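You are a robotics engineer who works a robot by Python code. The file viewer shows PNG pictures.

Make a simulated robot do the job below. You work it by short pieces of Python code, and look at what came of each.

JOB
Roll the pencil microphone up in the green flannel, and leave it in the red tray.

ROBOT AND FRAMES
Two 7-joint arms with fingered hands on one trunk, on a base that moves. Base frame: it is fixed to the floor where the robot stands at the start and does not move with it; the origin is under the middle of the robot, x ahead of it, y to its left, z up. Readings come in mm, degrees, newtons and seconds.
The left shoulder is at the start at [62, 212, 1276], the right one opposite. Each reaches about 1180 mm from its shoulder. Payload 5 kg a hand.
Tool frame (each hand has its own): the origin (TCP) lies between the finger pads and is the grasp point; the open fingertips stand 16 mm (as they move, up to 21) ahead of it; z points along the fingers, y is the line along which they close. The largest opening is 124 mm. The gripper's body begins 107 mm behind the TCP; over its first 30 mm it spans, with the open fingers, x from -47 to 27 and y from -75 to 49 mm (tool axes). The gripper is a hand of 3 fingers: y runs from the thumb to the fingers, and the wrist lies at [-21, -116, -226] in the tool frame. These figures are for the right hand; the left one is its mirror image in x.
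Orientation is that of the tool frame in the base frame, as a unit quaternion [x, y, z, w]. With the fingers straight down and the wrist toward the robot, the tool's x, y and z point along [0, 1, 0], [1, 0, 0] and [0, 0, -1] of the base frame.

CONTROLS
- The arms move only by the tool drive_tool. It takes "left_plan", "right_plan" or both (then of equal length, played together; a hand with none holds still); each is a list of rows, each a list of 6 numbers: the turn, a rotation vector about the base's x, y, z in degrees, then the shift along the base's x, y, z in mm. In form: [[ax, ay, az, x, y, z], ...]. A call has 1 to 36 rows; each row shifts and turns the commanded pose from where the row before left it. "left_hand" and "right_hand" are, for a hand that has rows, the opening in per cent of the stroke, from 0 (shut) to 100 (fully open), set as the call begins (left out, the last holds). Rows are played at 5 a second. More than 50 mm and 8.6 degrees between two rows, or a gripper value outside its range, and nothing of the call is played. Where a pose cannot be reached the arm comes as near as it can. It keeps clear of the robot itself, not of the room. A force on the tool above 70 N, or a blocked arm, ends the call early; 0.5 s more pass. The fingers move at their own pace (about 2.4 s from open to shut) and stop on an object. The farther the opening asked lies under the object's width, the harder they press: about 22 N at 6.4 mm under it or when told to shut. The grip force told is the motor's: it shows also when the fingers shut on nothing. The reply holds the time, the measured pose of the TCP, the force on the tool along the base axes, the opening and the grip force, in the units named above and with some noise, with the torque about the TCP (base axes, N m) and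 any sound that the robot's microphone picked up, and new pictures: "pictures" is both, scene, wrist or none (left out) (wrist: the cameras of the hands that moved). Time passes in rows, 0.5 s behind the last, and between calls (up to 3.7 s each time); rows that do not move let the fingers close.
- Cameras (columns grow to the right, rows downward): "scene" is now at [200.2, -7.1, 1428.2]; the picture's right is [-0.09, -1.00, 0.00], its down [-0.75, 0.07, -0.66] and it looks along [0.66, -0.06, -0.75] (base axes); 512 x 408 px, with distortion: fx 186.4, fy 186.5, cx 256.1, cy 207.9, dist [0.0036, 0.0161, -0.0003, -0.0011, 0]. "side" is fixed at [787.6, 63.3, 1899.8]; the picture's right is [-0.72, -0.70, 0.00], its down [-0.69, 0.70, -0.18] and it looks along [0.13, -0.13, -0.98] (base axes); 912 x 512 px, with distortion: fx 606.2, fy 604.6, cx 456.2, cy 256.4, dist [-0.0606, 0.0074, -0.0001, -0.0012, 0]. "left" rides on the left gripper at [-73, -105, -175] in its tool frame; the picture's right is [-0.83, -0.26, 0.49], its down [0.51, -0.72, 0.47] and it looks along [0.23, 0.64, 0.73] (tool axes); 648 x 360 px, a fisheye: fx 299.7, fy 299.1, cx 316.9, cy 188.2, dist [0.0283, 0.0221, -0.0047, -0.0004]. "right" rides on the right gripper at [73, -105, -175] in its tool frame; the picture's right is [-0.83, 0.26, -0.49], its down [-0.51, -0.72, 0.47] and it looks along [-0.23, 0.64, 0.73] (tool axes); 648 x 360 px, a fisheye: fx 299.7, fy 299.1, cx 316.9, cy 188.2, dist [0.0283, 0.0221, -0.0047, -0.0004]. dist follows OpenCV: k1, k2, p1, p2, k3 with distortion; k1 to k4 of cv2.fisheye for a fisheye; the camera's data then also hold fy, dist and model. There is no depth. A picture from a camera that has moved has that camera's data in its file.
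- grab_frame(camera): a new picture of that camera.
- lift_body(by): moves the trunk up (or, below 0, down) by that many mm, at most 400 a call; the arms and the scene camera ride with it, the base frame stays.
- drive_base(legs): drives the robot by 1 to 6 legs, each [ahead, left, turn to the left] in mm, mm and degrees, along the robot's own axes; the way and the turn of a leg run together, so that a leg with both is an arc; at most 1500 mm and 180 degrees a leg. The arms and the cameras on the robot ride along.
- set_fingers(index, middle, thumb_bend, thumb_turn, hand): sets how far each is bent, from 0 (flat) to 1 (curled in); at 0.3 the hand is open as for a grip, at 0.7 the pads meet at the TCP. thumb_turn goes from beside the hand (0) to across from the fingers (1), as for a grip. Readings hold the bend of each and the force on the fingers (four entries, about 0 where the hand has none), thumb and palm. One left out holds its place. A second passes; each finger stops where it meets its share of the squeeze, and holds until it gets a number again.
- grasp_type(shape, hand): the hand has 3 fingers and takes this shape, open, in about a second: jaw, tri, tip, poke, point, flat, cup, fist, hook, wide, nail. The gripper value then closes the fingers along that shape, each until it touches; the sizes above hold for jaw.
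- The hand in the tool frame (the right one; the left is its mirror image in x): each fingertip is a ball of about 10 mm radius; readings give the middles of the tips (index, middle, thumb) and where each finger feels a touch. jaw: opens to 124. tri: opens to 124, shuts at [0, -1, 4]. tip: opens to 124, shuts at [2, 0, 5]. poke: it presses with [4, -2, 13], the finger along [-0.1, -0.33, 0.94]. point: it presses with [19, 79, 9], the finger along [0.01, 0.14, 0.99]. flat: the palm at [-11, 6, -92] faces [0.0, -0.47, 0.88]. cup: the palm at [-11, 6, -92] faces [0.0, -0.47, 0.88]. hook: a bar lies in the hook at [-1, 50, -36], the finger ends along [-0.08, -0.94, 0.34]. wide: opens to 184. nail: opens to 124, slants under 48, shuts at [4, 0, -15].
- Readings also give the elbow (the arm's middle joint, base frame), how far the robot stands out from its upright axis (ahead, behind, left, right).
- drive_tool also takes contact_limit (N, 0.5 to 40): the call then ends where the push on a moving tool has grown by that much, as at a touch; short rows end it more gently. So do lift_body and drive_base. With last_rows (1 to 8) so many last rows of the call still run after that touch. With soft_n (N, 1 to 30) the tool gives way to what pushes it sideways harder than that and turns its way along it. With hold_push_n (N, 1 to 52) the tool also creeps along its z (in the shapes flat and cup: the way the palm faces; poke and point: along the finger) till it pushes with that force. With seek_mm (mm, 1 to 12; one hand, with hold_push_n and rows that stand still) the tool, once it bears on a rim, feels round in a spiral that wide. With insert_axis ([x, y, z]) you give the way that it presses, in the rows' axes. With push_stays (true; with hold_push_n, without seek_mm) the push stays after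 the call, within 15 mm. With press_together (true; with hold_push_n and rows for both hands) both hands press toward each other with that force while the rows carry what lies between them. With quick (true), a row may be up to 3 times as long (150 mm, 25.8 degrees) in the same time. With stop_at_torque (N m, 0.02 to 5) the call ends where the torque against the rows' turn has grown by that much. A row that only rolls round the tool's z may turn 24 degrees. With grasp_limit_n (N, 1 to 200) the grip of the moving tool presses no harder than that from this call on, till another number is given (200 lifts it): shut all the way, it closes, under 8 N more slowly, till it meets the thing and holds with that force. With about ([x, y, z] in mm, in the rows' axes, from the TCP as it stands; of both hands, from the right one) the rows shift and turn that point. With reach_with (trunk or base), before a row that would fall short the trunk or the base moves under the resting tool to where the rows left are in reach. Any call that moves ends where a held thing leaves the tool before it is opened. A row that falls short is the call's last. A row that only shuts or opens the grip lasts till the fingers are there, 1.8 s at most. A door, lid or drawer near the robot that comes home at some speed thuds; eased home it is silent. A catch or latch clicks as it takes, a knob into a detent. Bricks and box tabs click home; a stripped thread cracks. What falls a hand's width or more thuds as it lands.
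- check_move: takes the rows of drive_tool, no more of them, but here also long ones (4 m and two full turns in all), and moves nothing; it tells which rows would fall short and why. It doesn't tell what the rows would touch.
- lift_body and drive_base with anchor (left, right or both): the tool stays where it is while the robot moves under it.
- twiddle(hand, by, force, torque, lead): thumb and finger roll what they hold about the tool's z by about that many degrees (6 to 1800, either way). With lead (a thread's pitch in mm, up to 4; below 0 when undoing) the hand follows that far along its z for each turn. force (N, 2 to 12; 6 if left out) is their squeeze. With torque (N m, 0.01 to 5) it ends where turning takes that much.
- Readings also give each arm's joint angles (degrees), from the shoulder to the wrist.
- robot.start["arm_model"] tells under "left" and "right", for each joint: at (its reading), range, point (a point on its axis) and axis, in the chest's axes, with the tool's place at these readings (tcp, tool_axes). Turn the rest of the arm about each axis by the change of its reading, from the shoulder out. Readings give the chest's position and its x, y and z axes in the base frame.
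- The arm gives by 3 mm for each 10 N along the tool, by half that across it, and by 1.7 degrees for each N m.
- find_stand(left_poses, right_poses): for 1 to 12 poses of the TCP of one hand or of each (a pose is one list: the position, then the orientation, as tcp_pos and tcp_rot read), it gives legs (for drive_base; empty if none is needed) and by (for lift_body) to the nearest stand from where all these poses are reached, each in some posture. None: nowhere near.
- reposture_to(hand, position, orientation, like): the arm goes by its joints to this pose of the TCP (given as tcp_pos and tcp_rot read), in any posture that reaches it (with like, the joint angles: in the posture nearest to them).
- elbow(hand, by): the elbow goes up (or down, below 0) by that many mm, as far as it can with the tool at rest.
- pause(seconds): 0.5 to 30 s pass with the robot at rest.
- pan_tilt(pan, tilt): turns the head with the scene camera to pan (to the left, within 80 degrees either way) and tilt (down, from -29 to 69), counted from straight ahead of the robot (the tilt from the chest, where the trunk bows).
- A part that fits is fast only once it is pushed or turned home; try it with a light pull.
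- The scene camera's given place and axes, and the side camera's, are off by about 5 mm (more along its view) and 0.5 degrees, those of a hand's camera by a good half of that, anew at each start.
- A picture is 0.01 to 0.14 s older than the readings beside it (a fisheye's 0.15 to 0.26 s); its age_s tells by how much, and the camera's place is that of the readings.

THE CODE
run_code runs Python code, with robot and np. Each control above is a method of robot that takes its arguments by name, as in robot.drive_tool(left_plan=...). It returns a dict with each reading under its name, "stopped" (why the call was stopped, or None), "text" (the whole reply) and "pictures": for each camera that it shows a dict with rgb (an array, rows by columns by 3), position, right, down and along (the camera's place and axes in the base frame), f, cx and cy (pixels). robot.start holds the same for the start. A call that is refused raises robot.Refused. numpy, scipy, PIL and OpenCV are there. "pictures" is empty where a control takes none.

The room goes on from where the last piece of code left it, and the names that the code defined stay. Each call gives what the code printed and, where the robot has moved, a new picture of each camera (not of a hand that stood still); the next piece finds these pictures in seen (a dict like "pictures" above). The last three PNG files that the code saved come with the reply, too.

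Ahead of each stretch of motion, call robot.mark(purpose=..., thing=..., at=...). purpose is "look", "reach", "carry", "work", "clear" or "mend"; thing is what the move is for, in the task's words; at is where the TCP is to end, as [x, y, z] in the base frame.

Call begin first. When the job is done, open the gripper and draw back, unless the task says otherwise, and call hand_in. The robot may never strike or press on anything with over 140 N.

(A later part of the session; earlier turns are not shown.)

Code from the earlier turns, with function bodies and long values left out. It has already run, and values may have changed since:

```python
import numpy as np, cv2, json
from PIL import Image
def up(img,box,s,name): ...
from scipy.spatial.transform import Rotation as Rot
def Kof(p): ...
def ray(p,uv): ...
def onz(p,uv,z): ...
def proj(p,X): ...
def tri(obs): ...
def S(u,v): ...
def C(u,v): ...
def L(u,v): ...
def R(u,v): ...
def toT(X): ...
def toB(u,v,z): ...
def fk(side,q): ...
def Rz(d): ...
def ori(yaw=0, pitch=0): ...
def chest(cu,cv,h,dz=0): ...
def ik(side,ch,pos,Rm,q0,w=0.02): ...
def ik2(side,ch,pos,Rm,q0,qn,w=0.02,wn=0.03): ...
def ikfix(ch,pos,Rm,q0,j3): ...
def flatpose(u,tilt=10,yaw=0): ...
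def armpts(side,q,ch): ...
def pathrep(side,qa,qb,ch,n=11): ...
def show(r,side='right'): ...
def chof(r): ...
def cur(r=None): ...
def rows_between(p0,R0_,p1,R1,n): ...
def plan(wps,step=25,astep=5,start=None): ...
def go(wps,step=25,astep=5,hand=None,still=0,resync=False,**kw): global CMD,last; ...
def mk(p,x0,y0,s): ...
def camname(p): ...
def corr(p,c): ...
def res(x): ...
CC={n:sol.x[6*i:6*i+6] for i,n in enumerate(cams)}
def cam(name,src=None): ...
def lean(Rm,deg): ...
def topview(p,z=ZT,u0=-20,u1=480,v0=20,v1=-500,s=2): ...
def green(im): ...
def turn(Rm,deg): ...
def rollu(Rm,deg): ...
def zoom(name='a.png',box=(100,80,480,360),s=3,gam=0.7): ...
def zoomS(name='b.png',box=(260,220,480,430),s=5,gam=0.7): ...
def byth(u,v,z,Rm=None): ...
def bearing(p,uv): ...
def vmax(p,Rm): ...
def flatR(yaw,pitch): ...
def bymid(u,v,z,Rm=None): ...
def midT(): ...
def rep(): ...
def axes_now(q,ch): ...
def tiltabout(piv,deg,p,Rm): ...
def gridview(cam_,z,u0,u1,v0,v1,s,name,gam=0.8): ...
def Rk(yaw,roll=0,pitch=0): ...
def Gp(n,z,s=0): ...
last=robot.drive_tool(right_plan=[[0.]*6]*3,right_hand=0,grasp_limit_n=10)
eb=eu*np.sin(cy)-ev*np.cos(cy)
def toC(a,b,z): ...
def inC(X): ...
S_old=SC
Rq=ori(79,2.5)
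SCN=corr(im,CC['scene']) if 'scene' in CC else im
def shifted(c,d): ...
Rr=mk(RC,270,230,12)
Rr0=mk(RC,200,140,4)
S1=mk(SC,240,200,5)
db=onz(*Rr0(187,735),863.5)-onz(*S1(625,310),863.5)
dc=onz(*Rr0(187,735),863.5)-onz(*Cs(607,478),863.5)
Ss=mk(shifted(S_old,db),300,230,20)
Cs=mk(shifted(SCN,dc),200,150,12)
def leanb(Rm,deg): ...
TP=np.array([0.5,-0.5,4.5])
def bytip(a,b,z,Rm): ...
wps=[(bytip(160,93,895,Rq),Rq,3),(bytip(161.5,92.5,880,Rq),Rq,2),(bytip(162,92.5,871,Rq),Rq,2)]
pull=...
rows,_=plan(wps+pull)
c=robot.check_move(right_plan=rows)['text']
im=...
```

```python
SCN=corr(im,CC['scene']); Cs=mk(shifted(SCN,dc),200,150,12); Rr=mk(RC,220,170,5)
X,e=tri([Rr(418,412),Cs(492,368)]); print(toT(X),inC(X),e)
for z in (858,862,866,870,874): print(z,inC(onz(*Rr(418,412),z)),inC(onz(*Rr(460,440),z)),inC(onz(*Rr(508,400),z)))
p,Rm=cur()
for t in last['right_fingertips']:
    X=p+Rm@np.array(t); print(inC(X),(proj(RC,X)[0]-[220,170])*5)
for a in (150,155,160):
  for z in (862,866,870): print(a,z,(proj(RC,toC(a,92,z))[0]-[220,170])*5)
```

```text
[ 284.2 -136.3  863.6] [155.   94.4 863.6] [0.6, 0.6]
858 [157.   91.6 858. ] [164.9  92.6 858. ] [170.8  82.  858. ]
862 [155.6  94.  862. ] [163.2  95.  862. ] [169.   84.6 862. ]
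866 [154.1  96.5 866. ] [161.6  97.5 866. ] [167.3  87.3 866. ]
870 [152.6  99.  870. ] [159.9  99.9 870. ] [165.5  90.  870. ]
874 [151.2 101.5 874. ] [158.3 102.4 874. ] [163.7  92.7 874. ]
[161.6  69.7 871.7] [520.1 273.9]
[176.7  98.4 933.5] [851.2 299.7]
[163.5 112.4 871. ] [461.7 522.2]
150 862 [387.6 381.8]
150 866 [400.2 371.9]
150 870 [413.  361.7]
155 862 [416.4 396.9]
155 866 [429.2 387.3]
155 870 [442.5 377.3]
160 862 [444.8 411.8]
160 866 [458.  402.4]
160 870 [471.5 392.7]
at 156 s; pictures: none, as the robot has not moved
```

```python
go([(bytip(158.5,94.5,865.5,Rq),Rq,2)])
robot.mark(purpose='work',thing="pull the green flannel's flap over the microphone",at=[float(x) for x in pull[-1][0]])
last=robot.drive_tool(right_plan=[[0.]*6]*3,right_hand=0,grasp_limit_n=10); show(last)
zoom(name='c.png',box=(220,170,400,350),s=5,gam=0.6)
go([(bytip(157,94.5,874,leanb(Rq,2)),leanb(Rq,2),2),(bytip(150,95,884,leanb(Rq,9)),leanb(Rq,9),2)],still=1)
zoom(box=(220,170,400,350),s=5,gam=0.6)
im=robot.grab_frame(camera='scene')['pictures']['scene']; up(im['rgb'],(200,150,280,215),12,'b.png')
```

```text
stopped: None t 156.3
 tcpT [ 289.5 -135.3  870.4] F [-0.7 -0.4  0. ] w 21.8 grip 0.0 ff [0.0, 0.1, 0.0, 0.0, 0.0, 0.0]
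 q [86.4, 25.8, -66.6, 73.0, 75.4, -54.1, -18.3] elbowT [  61.7 -645.2 1085.2] bend [0.62, 0.93, 0.63, 1.0]
 tipsT [array([ 292. , -114.1,  866.3]), array([ 301.2, -145. ,  928.2]), array([ 285.7, -156.4,  865.6])]
["right joints allow a turn about the tool's z of: [180.0, -70.0]"]
stopped: None t 157.5
 tcpT [ 289.4 -135.5  870.2] F [ 0.4 -0.4  0.5] w 0.0 grip 0.6 ff [0.0, 0.0, 0.0, 0.0, 0.0, 0.1]
 q [86.4, 25.8, -66.6, 73.0, 75.4, -54.1, -18.4] elbowT [  61.7 -645.2 1085.2] bend [0.66, 0.93, 0.7, 1.0]
 tipsT [array([ 288.7, -125.8,  864.4]), array([ 301.2, -145.3,  927.9]), array([ 287.3, -145.7,  864.4])]
stopped: None t 159.4
 tcpT [ 279.2 -135.3  888.4] F [ 0.4  0.1 -1.3] w 0.0 grip 10.4 ff [0.1, 0.0, 0.0, 0.0, 0.0, 0.0]
 q [87.3, 27.9, -69.2, 81.5, 63.4, -53.2, -10.2] elbowT [  64.4 -663.1 1094.9] bend [0.67, 1.0, 0.7, 1.0]
 tipsT [array([ 277.2, -125.3,  881.9]), array([ 279.7, -141.4,  960.3]), array([ 277.6, -145.6,  883.4])]
["right joints allow a turn about the tool's z of: [130.0, -140.0]"]
at 160 s; pictures: scene, right, side, c.png, a.png, b.png
```

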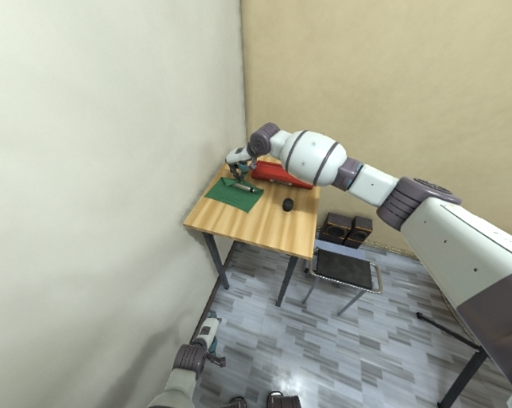

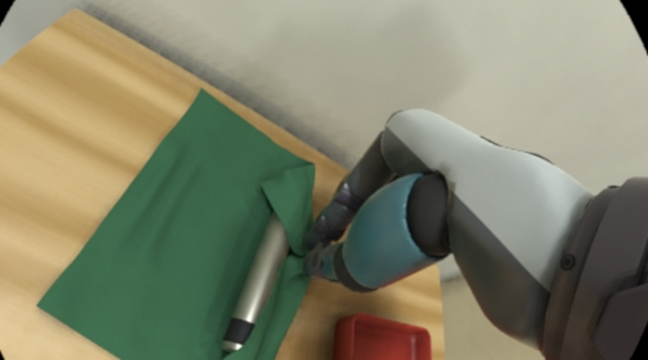

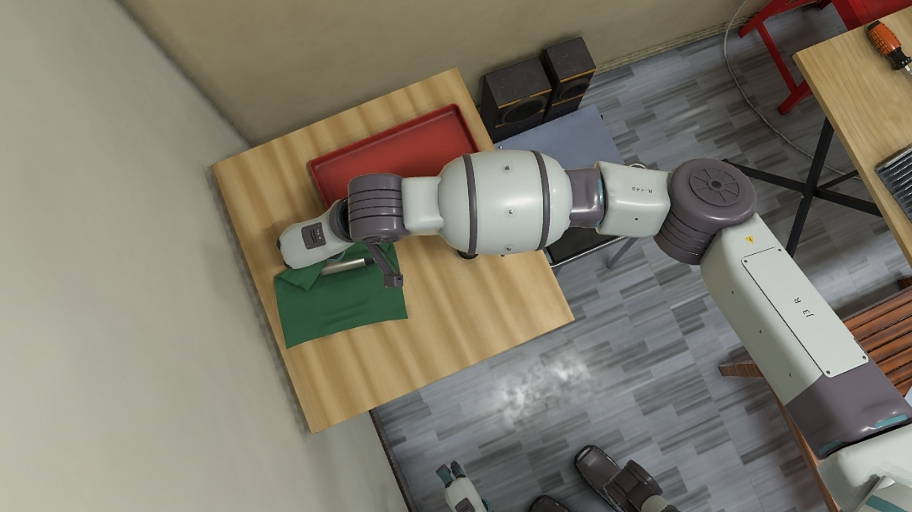

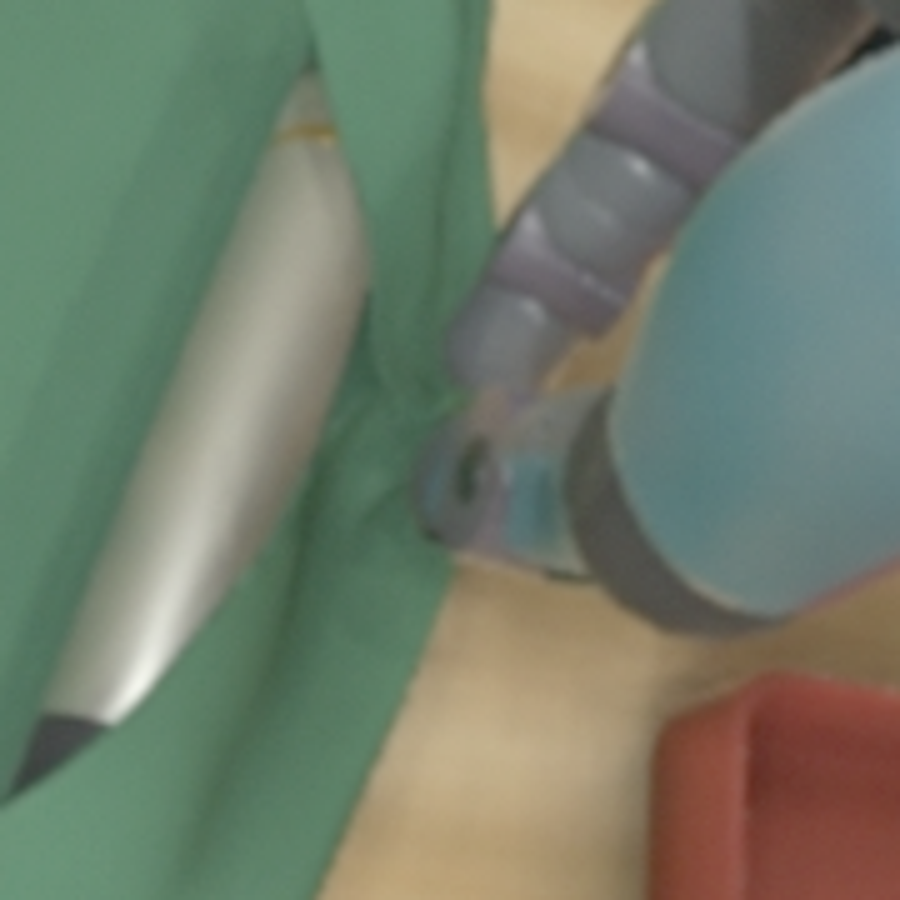

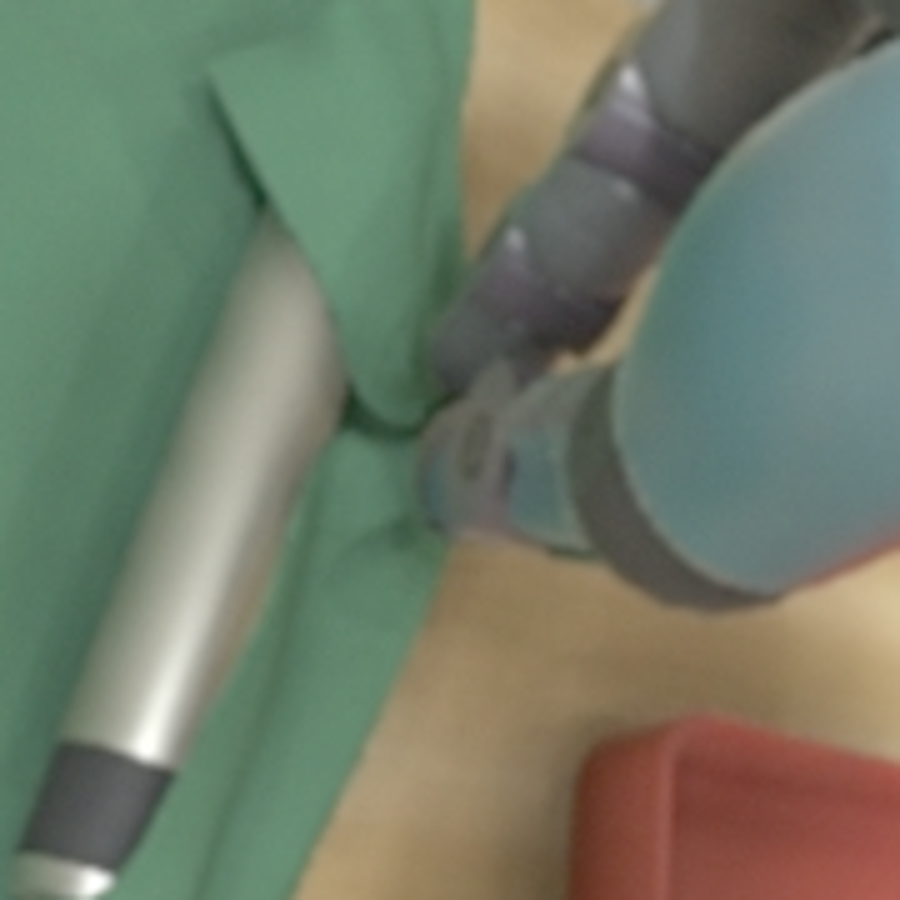

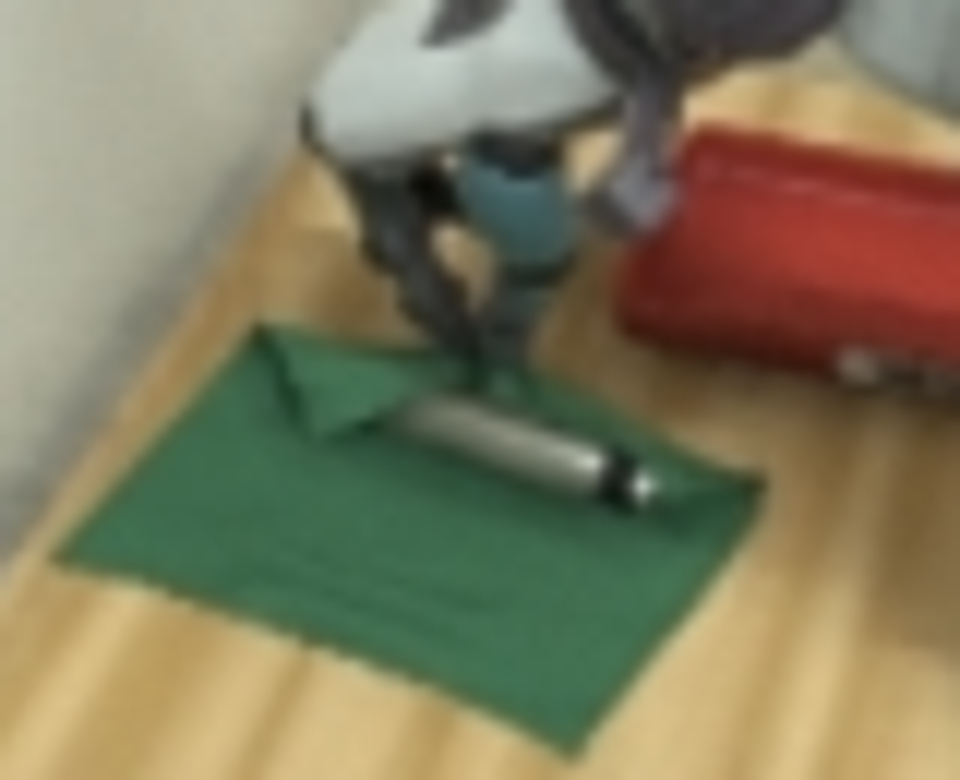

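```python
go([(bytip(135,96,891,leanb(Rq,19)),leanb(Rq,19),2),(bytip(118,97,891,leanb(Rq,28)),leanb(Rq,28),2)],still=1)
zoom(box=(200,140,400,360),s=4,gam=0.6); zoomS(box=(240,200,460,380))
im=robot.grab_frame(camera='scene')['pictures']['scene']; up(im['rgb'],(200,150,280,215),12,'c.png')
```

```text
stopped: None t 164.8
 tcpT [ 246.4 -129.9  895.8] F [-0.5  0.3 -0.1] w 0.0 grip 10.2 ff [0.0, 0.0, 0.1, 0.1, 0.0, 0.1]
 q [85.5, 29.0, -73.3, 95.1, 35.8, -56.2, 3.4] elbowT [  57.3 -674.5 1084.5] bend [0.66, 1.0, 0.7, 1.0]
 tipsT [array([ 248.4, -122.2,  889.8]), array([ 224.2, -131.8,  964.4]), array([ 247.3, -139.7,  892.3])]
["right joints allow a turn about the tool's z of: [170.0, -180.0]"]
at 166 s; pictures: scene, right, side, a.png, b.png, c.png
```

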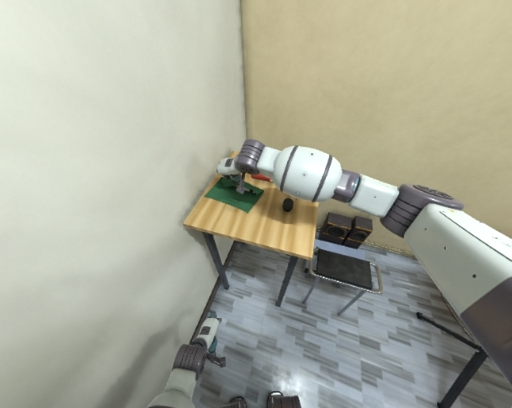

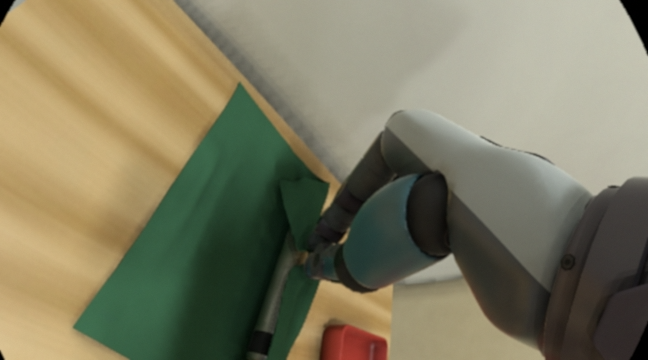

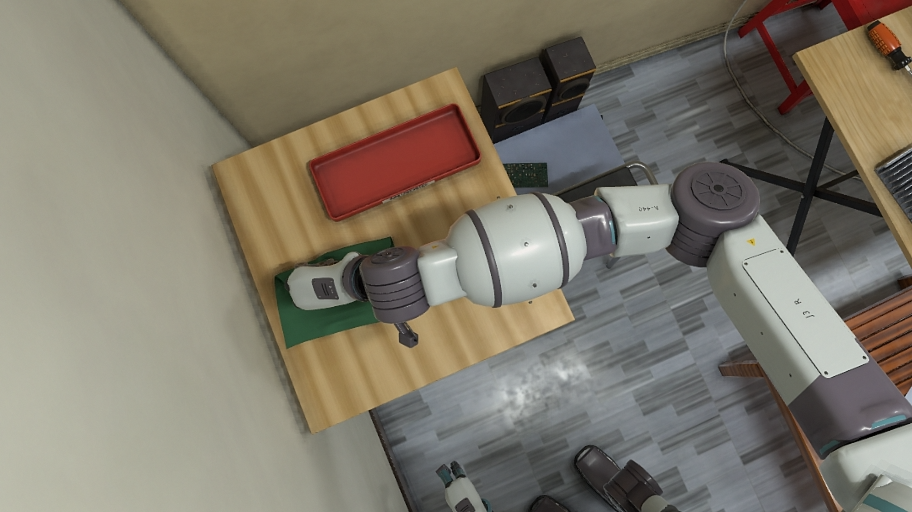

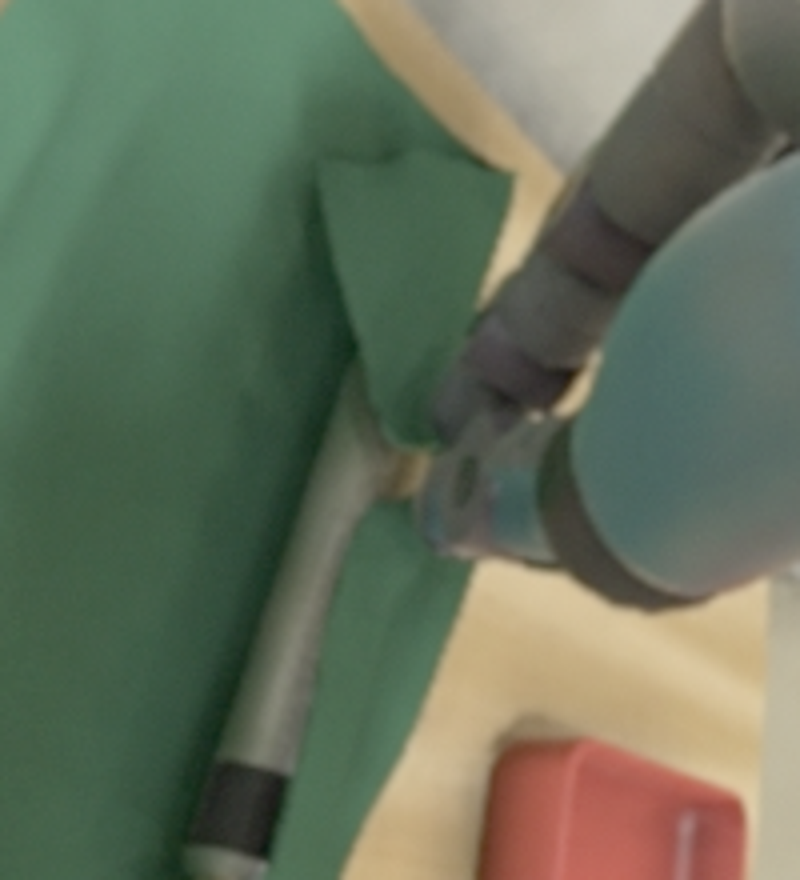

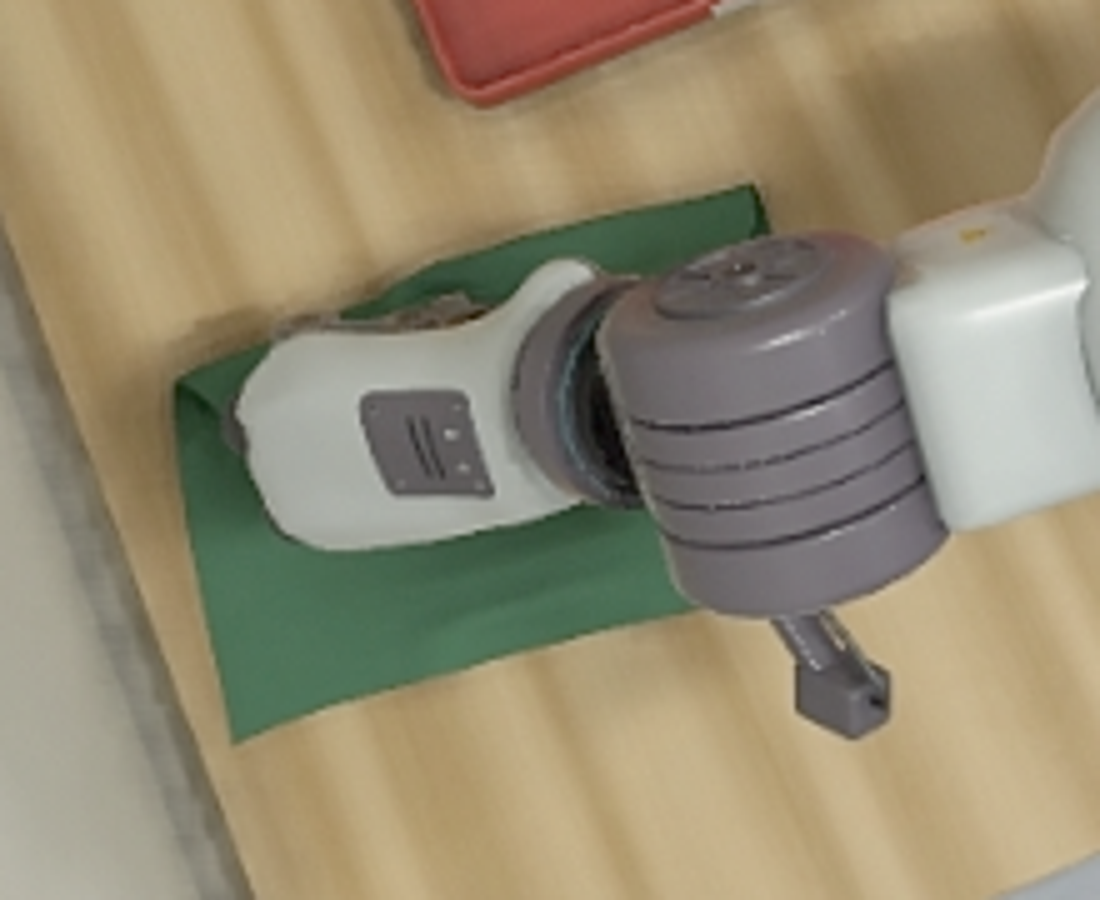

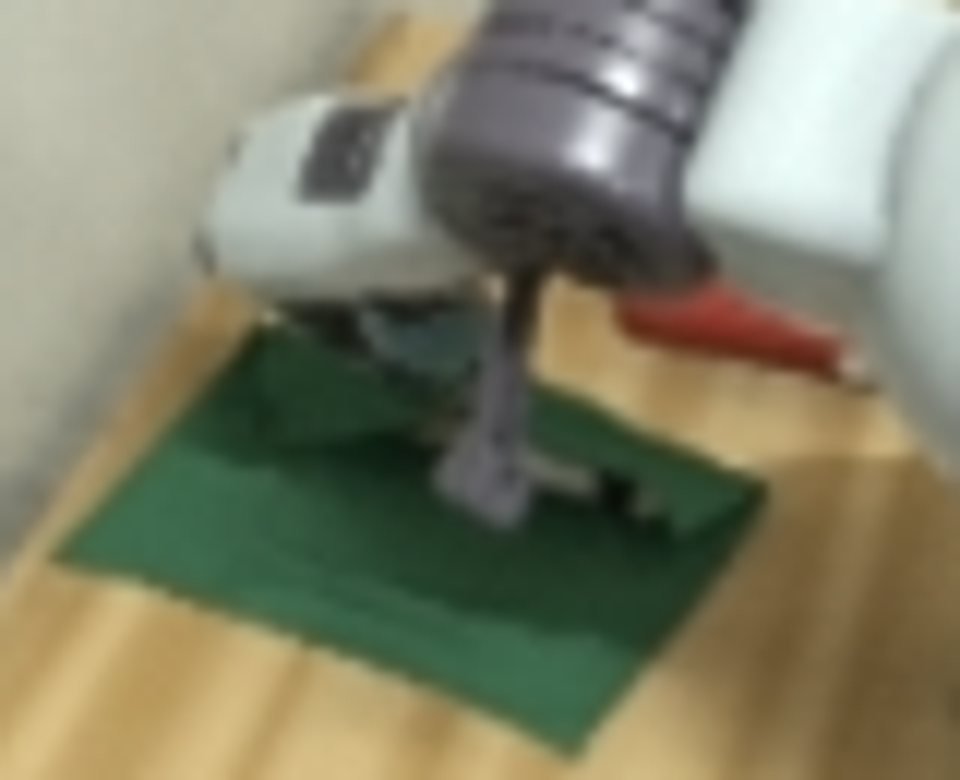

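```python
zoom(box=(230,220,350,360),s=7,gam=0.55)
up((255*(im['rgb']/255.)**0.6).astype(np.uint8),(225,172,270,202),22,'c.png')
```

```text
at 169 s; pictures: a.png, c.png
```

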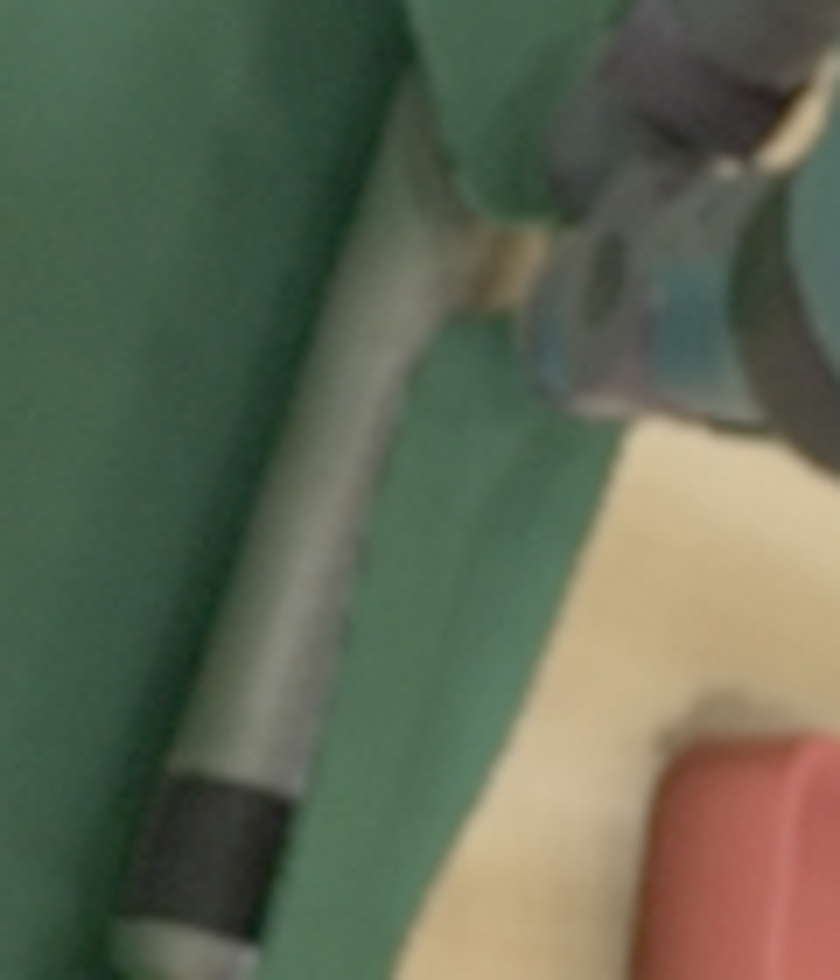

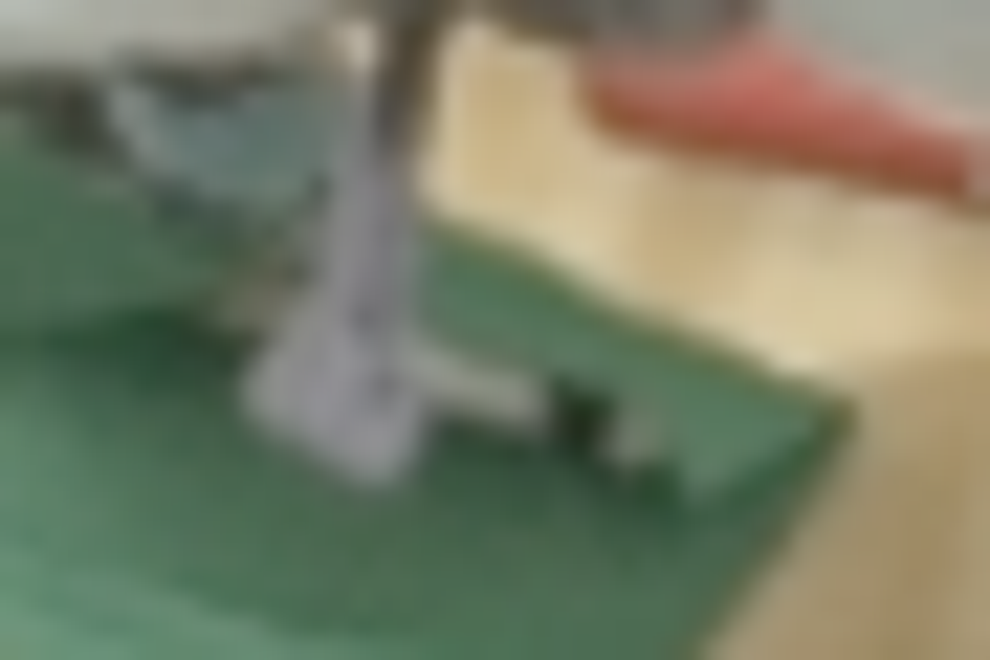

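```python
box=(250,210,350,310); s=10
img=np.array(Image.fromarray((255*(RC['rgb']/255.)**0.55).astype(np.uint8)[box[1]:box[3],box[0]:box[2]]).resize((1000,1000),Image.BICUBIC))
def px(X,c=None,box=box,s=s): return tuple(int(t) for t in (proj(c or RC,X)[0]-np.array(box[:2])+.5)*s)
for b in (70,90,110,130):
    for th_ in range(0,360,15):
        cv2.circle(img,px(toC(123+10.5*np.cos(np.radians(th_)),b,863.5+10.5*np.sin(np.radians(th_)))),2,(255,0,0),-1)
p,Rm=cur()
for t in last['right_fingertips']: cv2.circle(img,px(p+Rm@np.array(t)),6,(0,0,255),-1)
Image.fromarray(img).save('a.png')
Rr=mk(RC,230,220,7)
for q in [(490,270),(540,260)]: print(inC(onz(*Rr(*q),851)))
print(inC(np.array(RC['position'])))
zoomS(); gridview(SC,860,200,340,-20,-270,4,'b.png')
```

```text
[143.9  82.5 851. ]
[152.5  75.4 851. ]
[ -28.5  209.8 1008. ]
at 173 s; pictures: a.png, b.png
```

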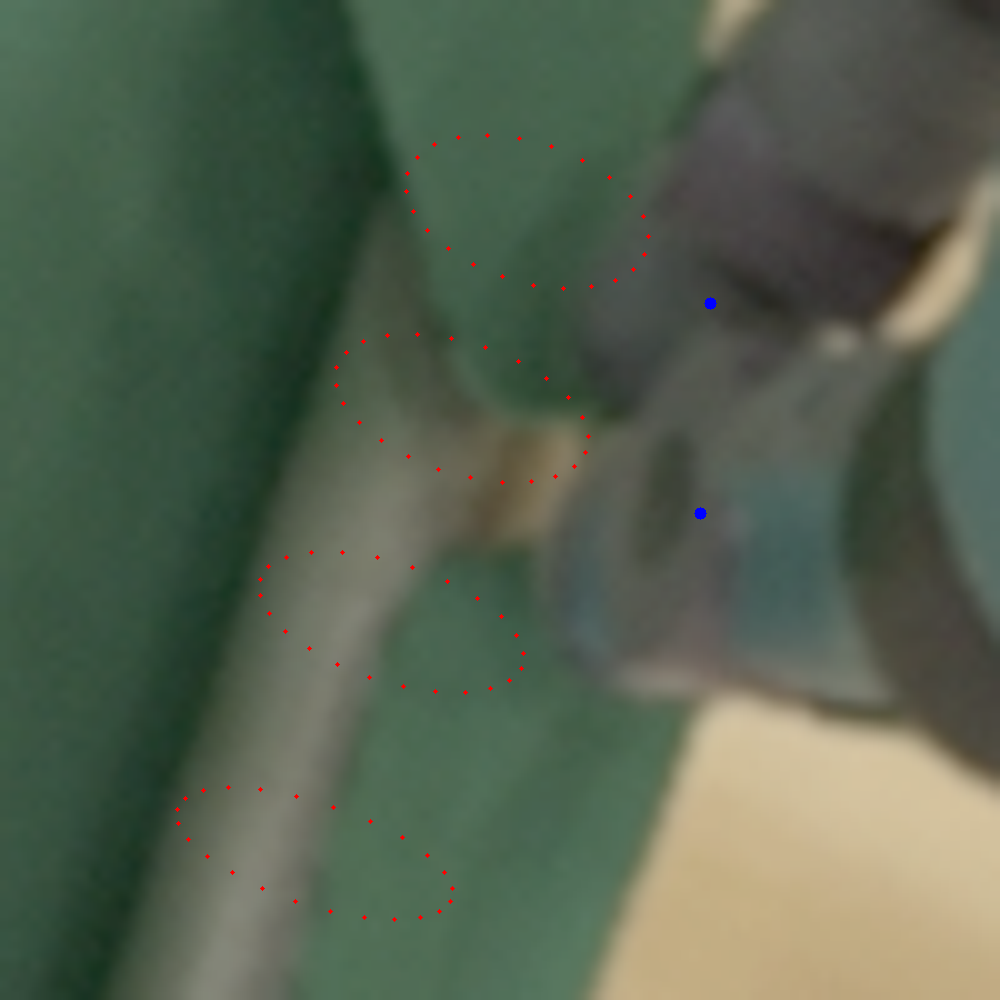

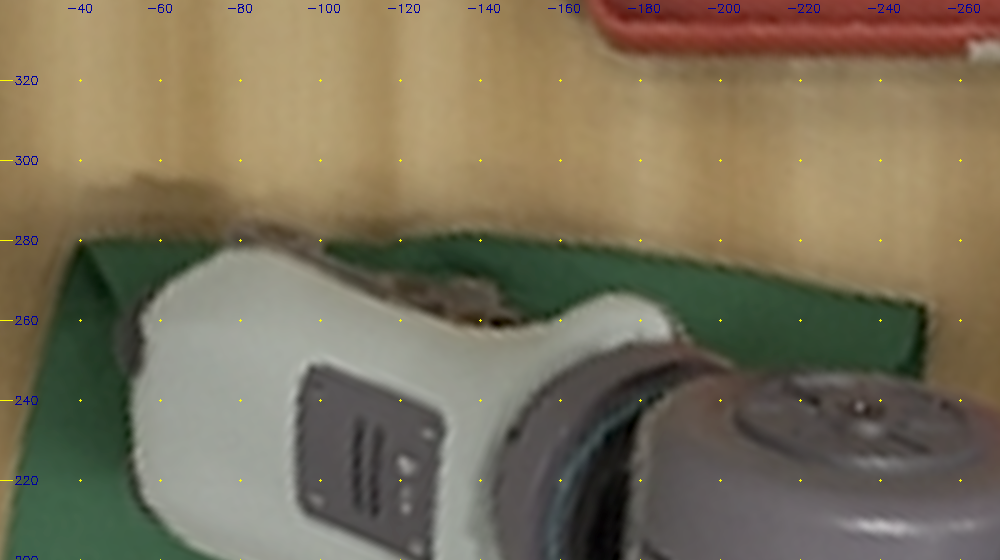

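```python
go([(bytip(105,98,885,leanb(Rq,35)),leanb(Rq,35),2),(bytip(96,99,877,leanb(Rq,40)),leanb(Rq,40),2)],still=1)
zoom(box=(180,120,400,360),s=4,gam=0.6); zoomS(); gridview(SC,860,100,340,0,-270,4,'b.png')
im=robot.grab_frame(camera='scene')['pictures']['scene']; up(im['rgb'],(200,150,280,215),12,'c.png')
```

```text
stopped: None t 178.2
 tcpT [ 224.9 -127.7  880.2] F [-0.2 -0.3  0.3] w 0.0 grip 10.0 ff [0.0, 0.0, 0.0, 0.1, 0.1, 0.1]
 q [83.1, 28.2, -77.0, 100.2, 17.8, -59.8, 8.9] elbowT [  48.7 -671.8 1062.3] bend [0.66, 1.0, 0.7, 1.0]
 tipsT [array([ 228.2, -120.2,  874.4]), array([ 189. , -126.6,  942.8]), array([ 227.3, -137.4,  877.9])]
["right joints allow a turn about the tool's z of: [180.0, -210.0]"]
at 181 s; pictures: scene, right, side, a.png, b.png, c.png
```

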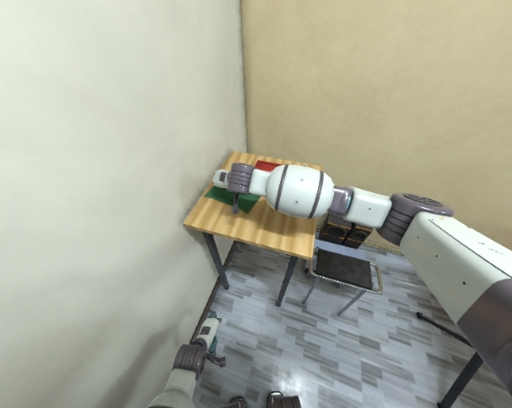

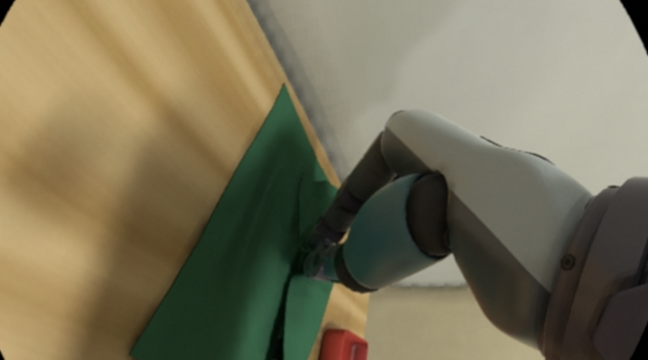

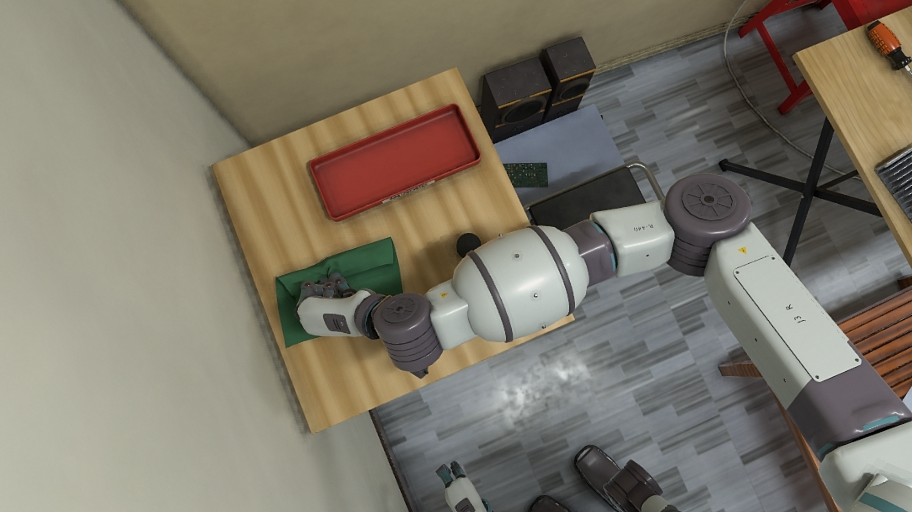

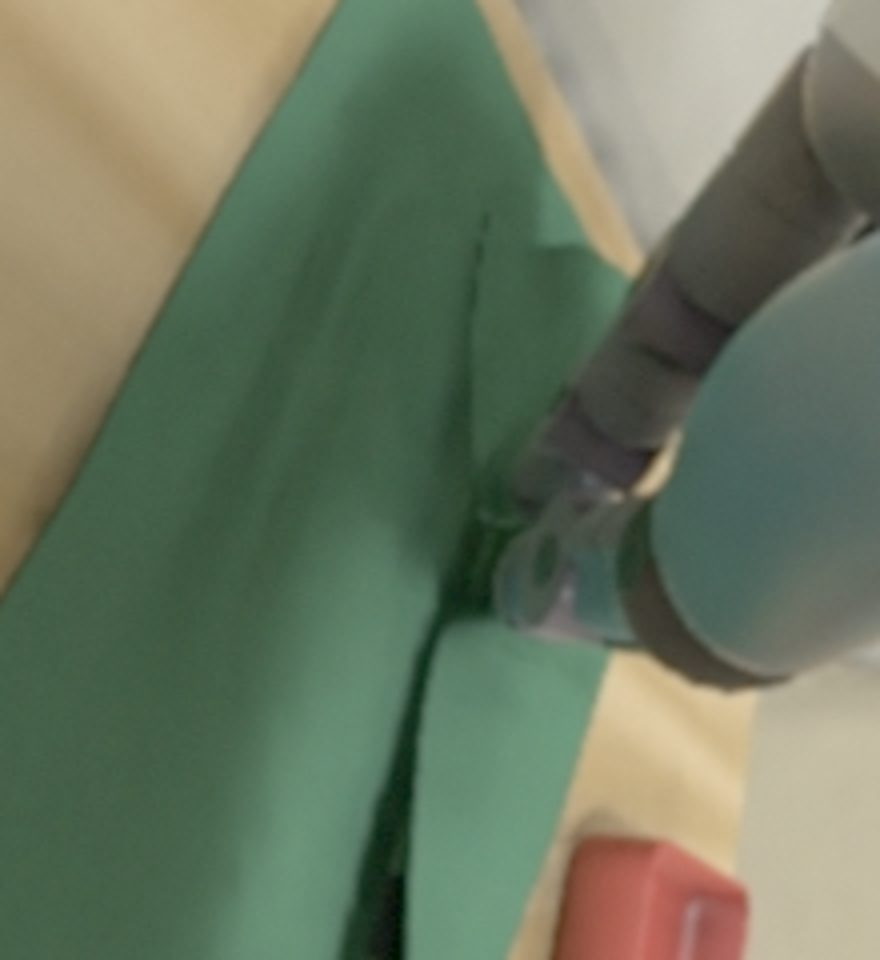

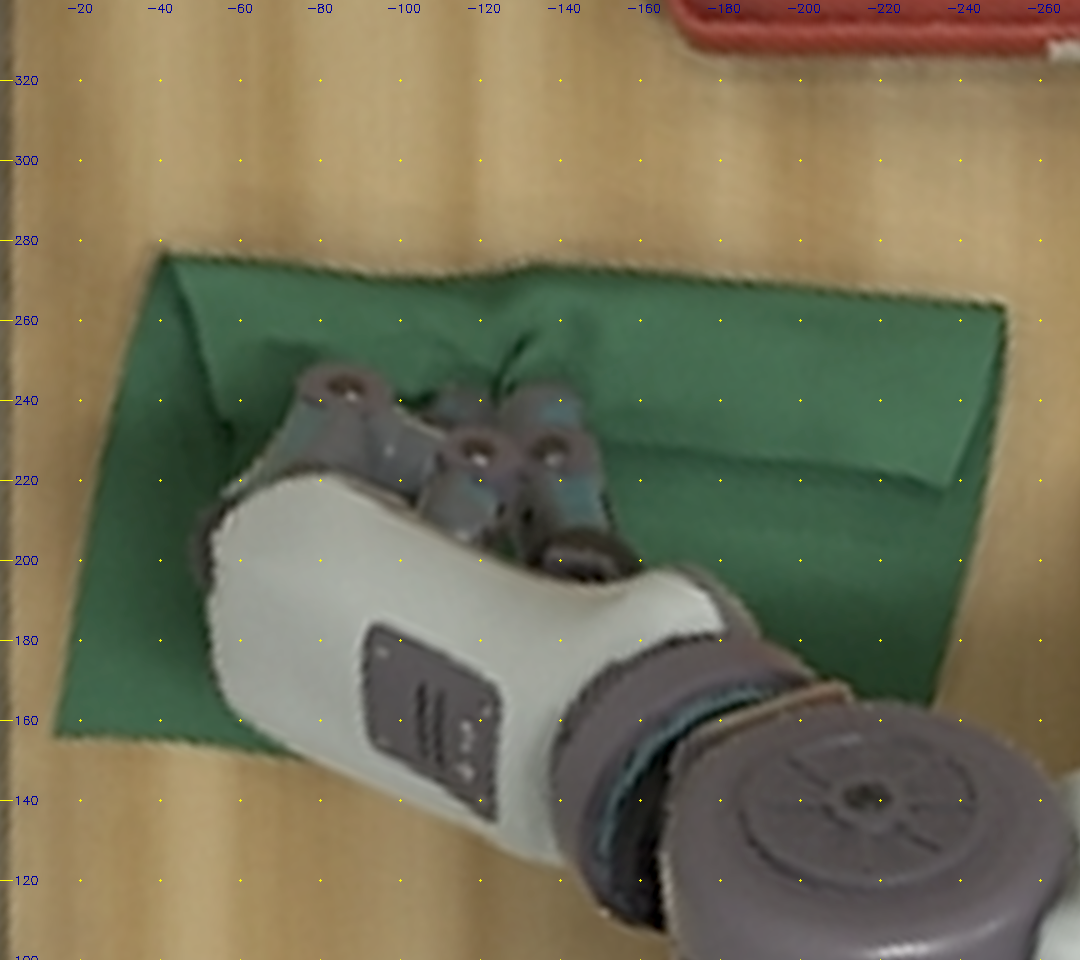

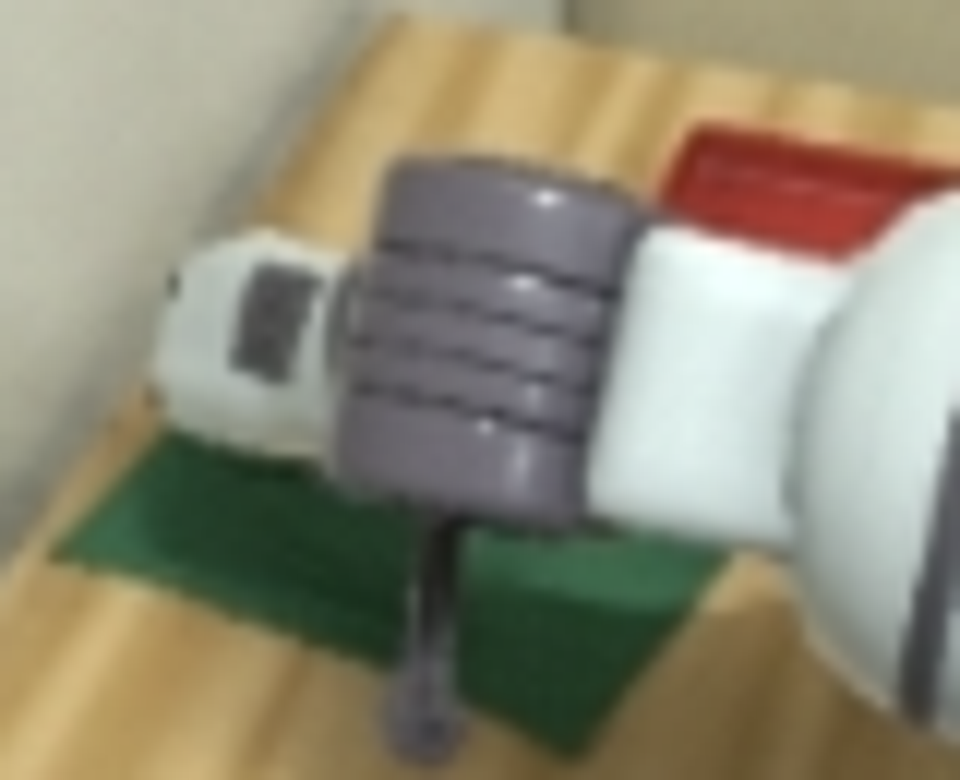

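```python
Rl=leanb(Rq,40)
go([(bytip(95,86,875,Rl),Rl,3)],still=1)
zoom(box=(180,120,400,360),s=4,gam=0.6); zoomS(); gridview(SC,860,100,340,0,-270,4,'b.png')
```

```text
stopped: None t 185.4
 tcpT [ 225.  -116.1  878.2] F [ 1.   0.6 -0.6] w 0.0 grip 9.9 ff [0.0, 0.0, 0.0, 0.1, 0.0, 0.1]
 q [83.1, 26.6, -77.0, 98.4, 17.7, -59.6, 8.7] elbowT [  48.3 -656.9 1061.1] bend [0.66, 1.0, 0.7, 1.0]
 tipsT [array([ 228.3, -108.6,  872.4]), array([ 189.1, -114.9,  940.8]), array([ 227.5, -125.8,  875.9])]
["right joints allow a turn about the tool's z of: [180.0, -200.0]"]
at 186 s; pictures: scene, right, side, a.png, b.png
```

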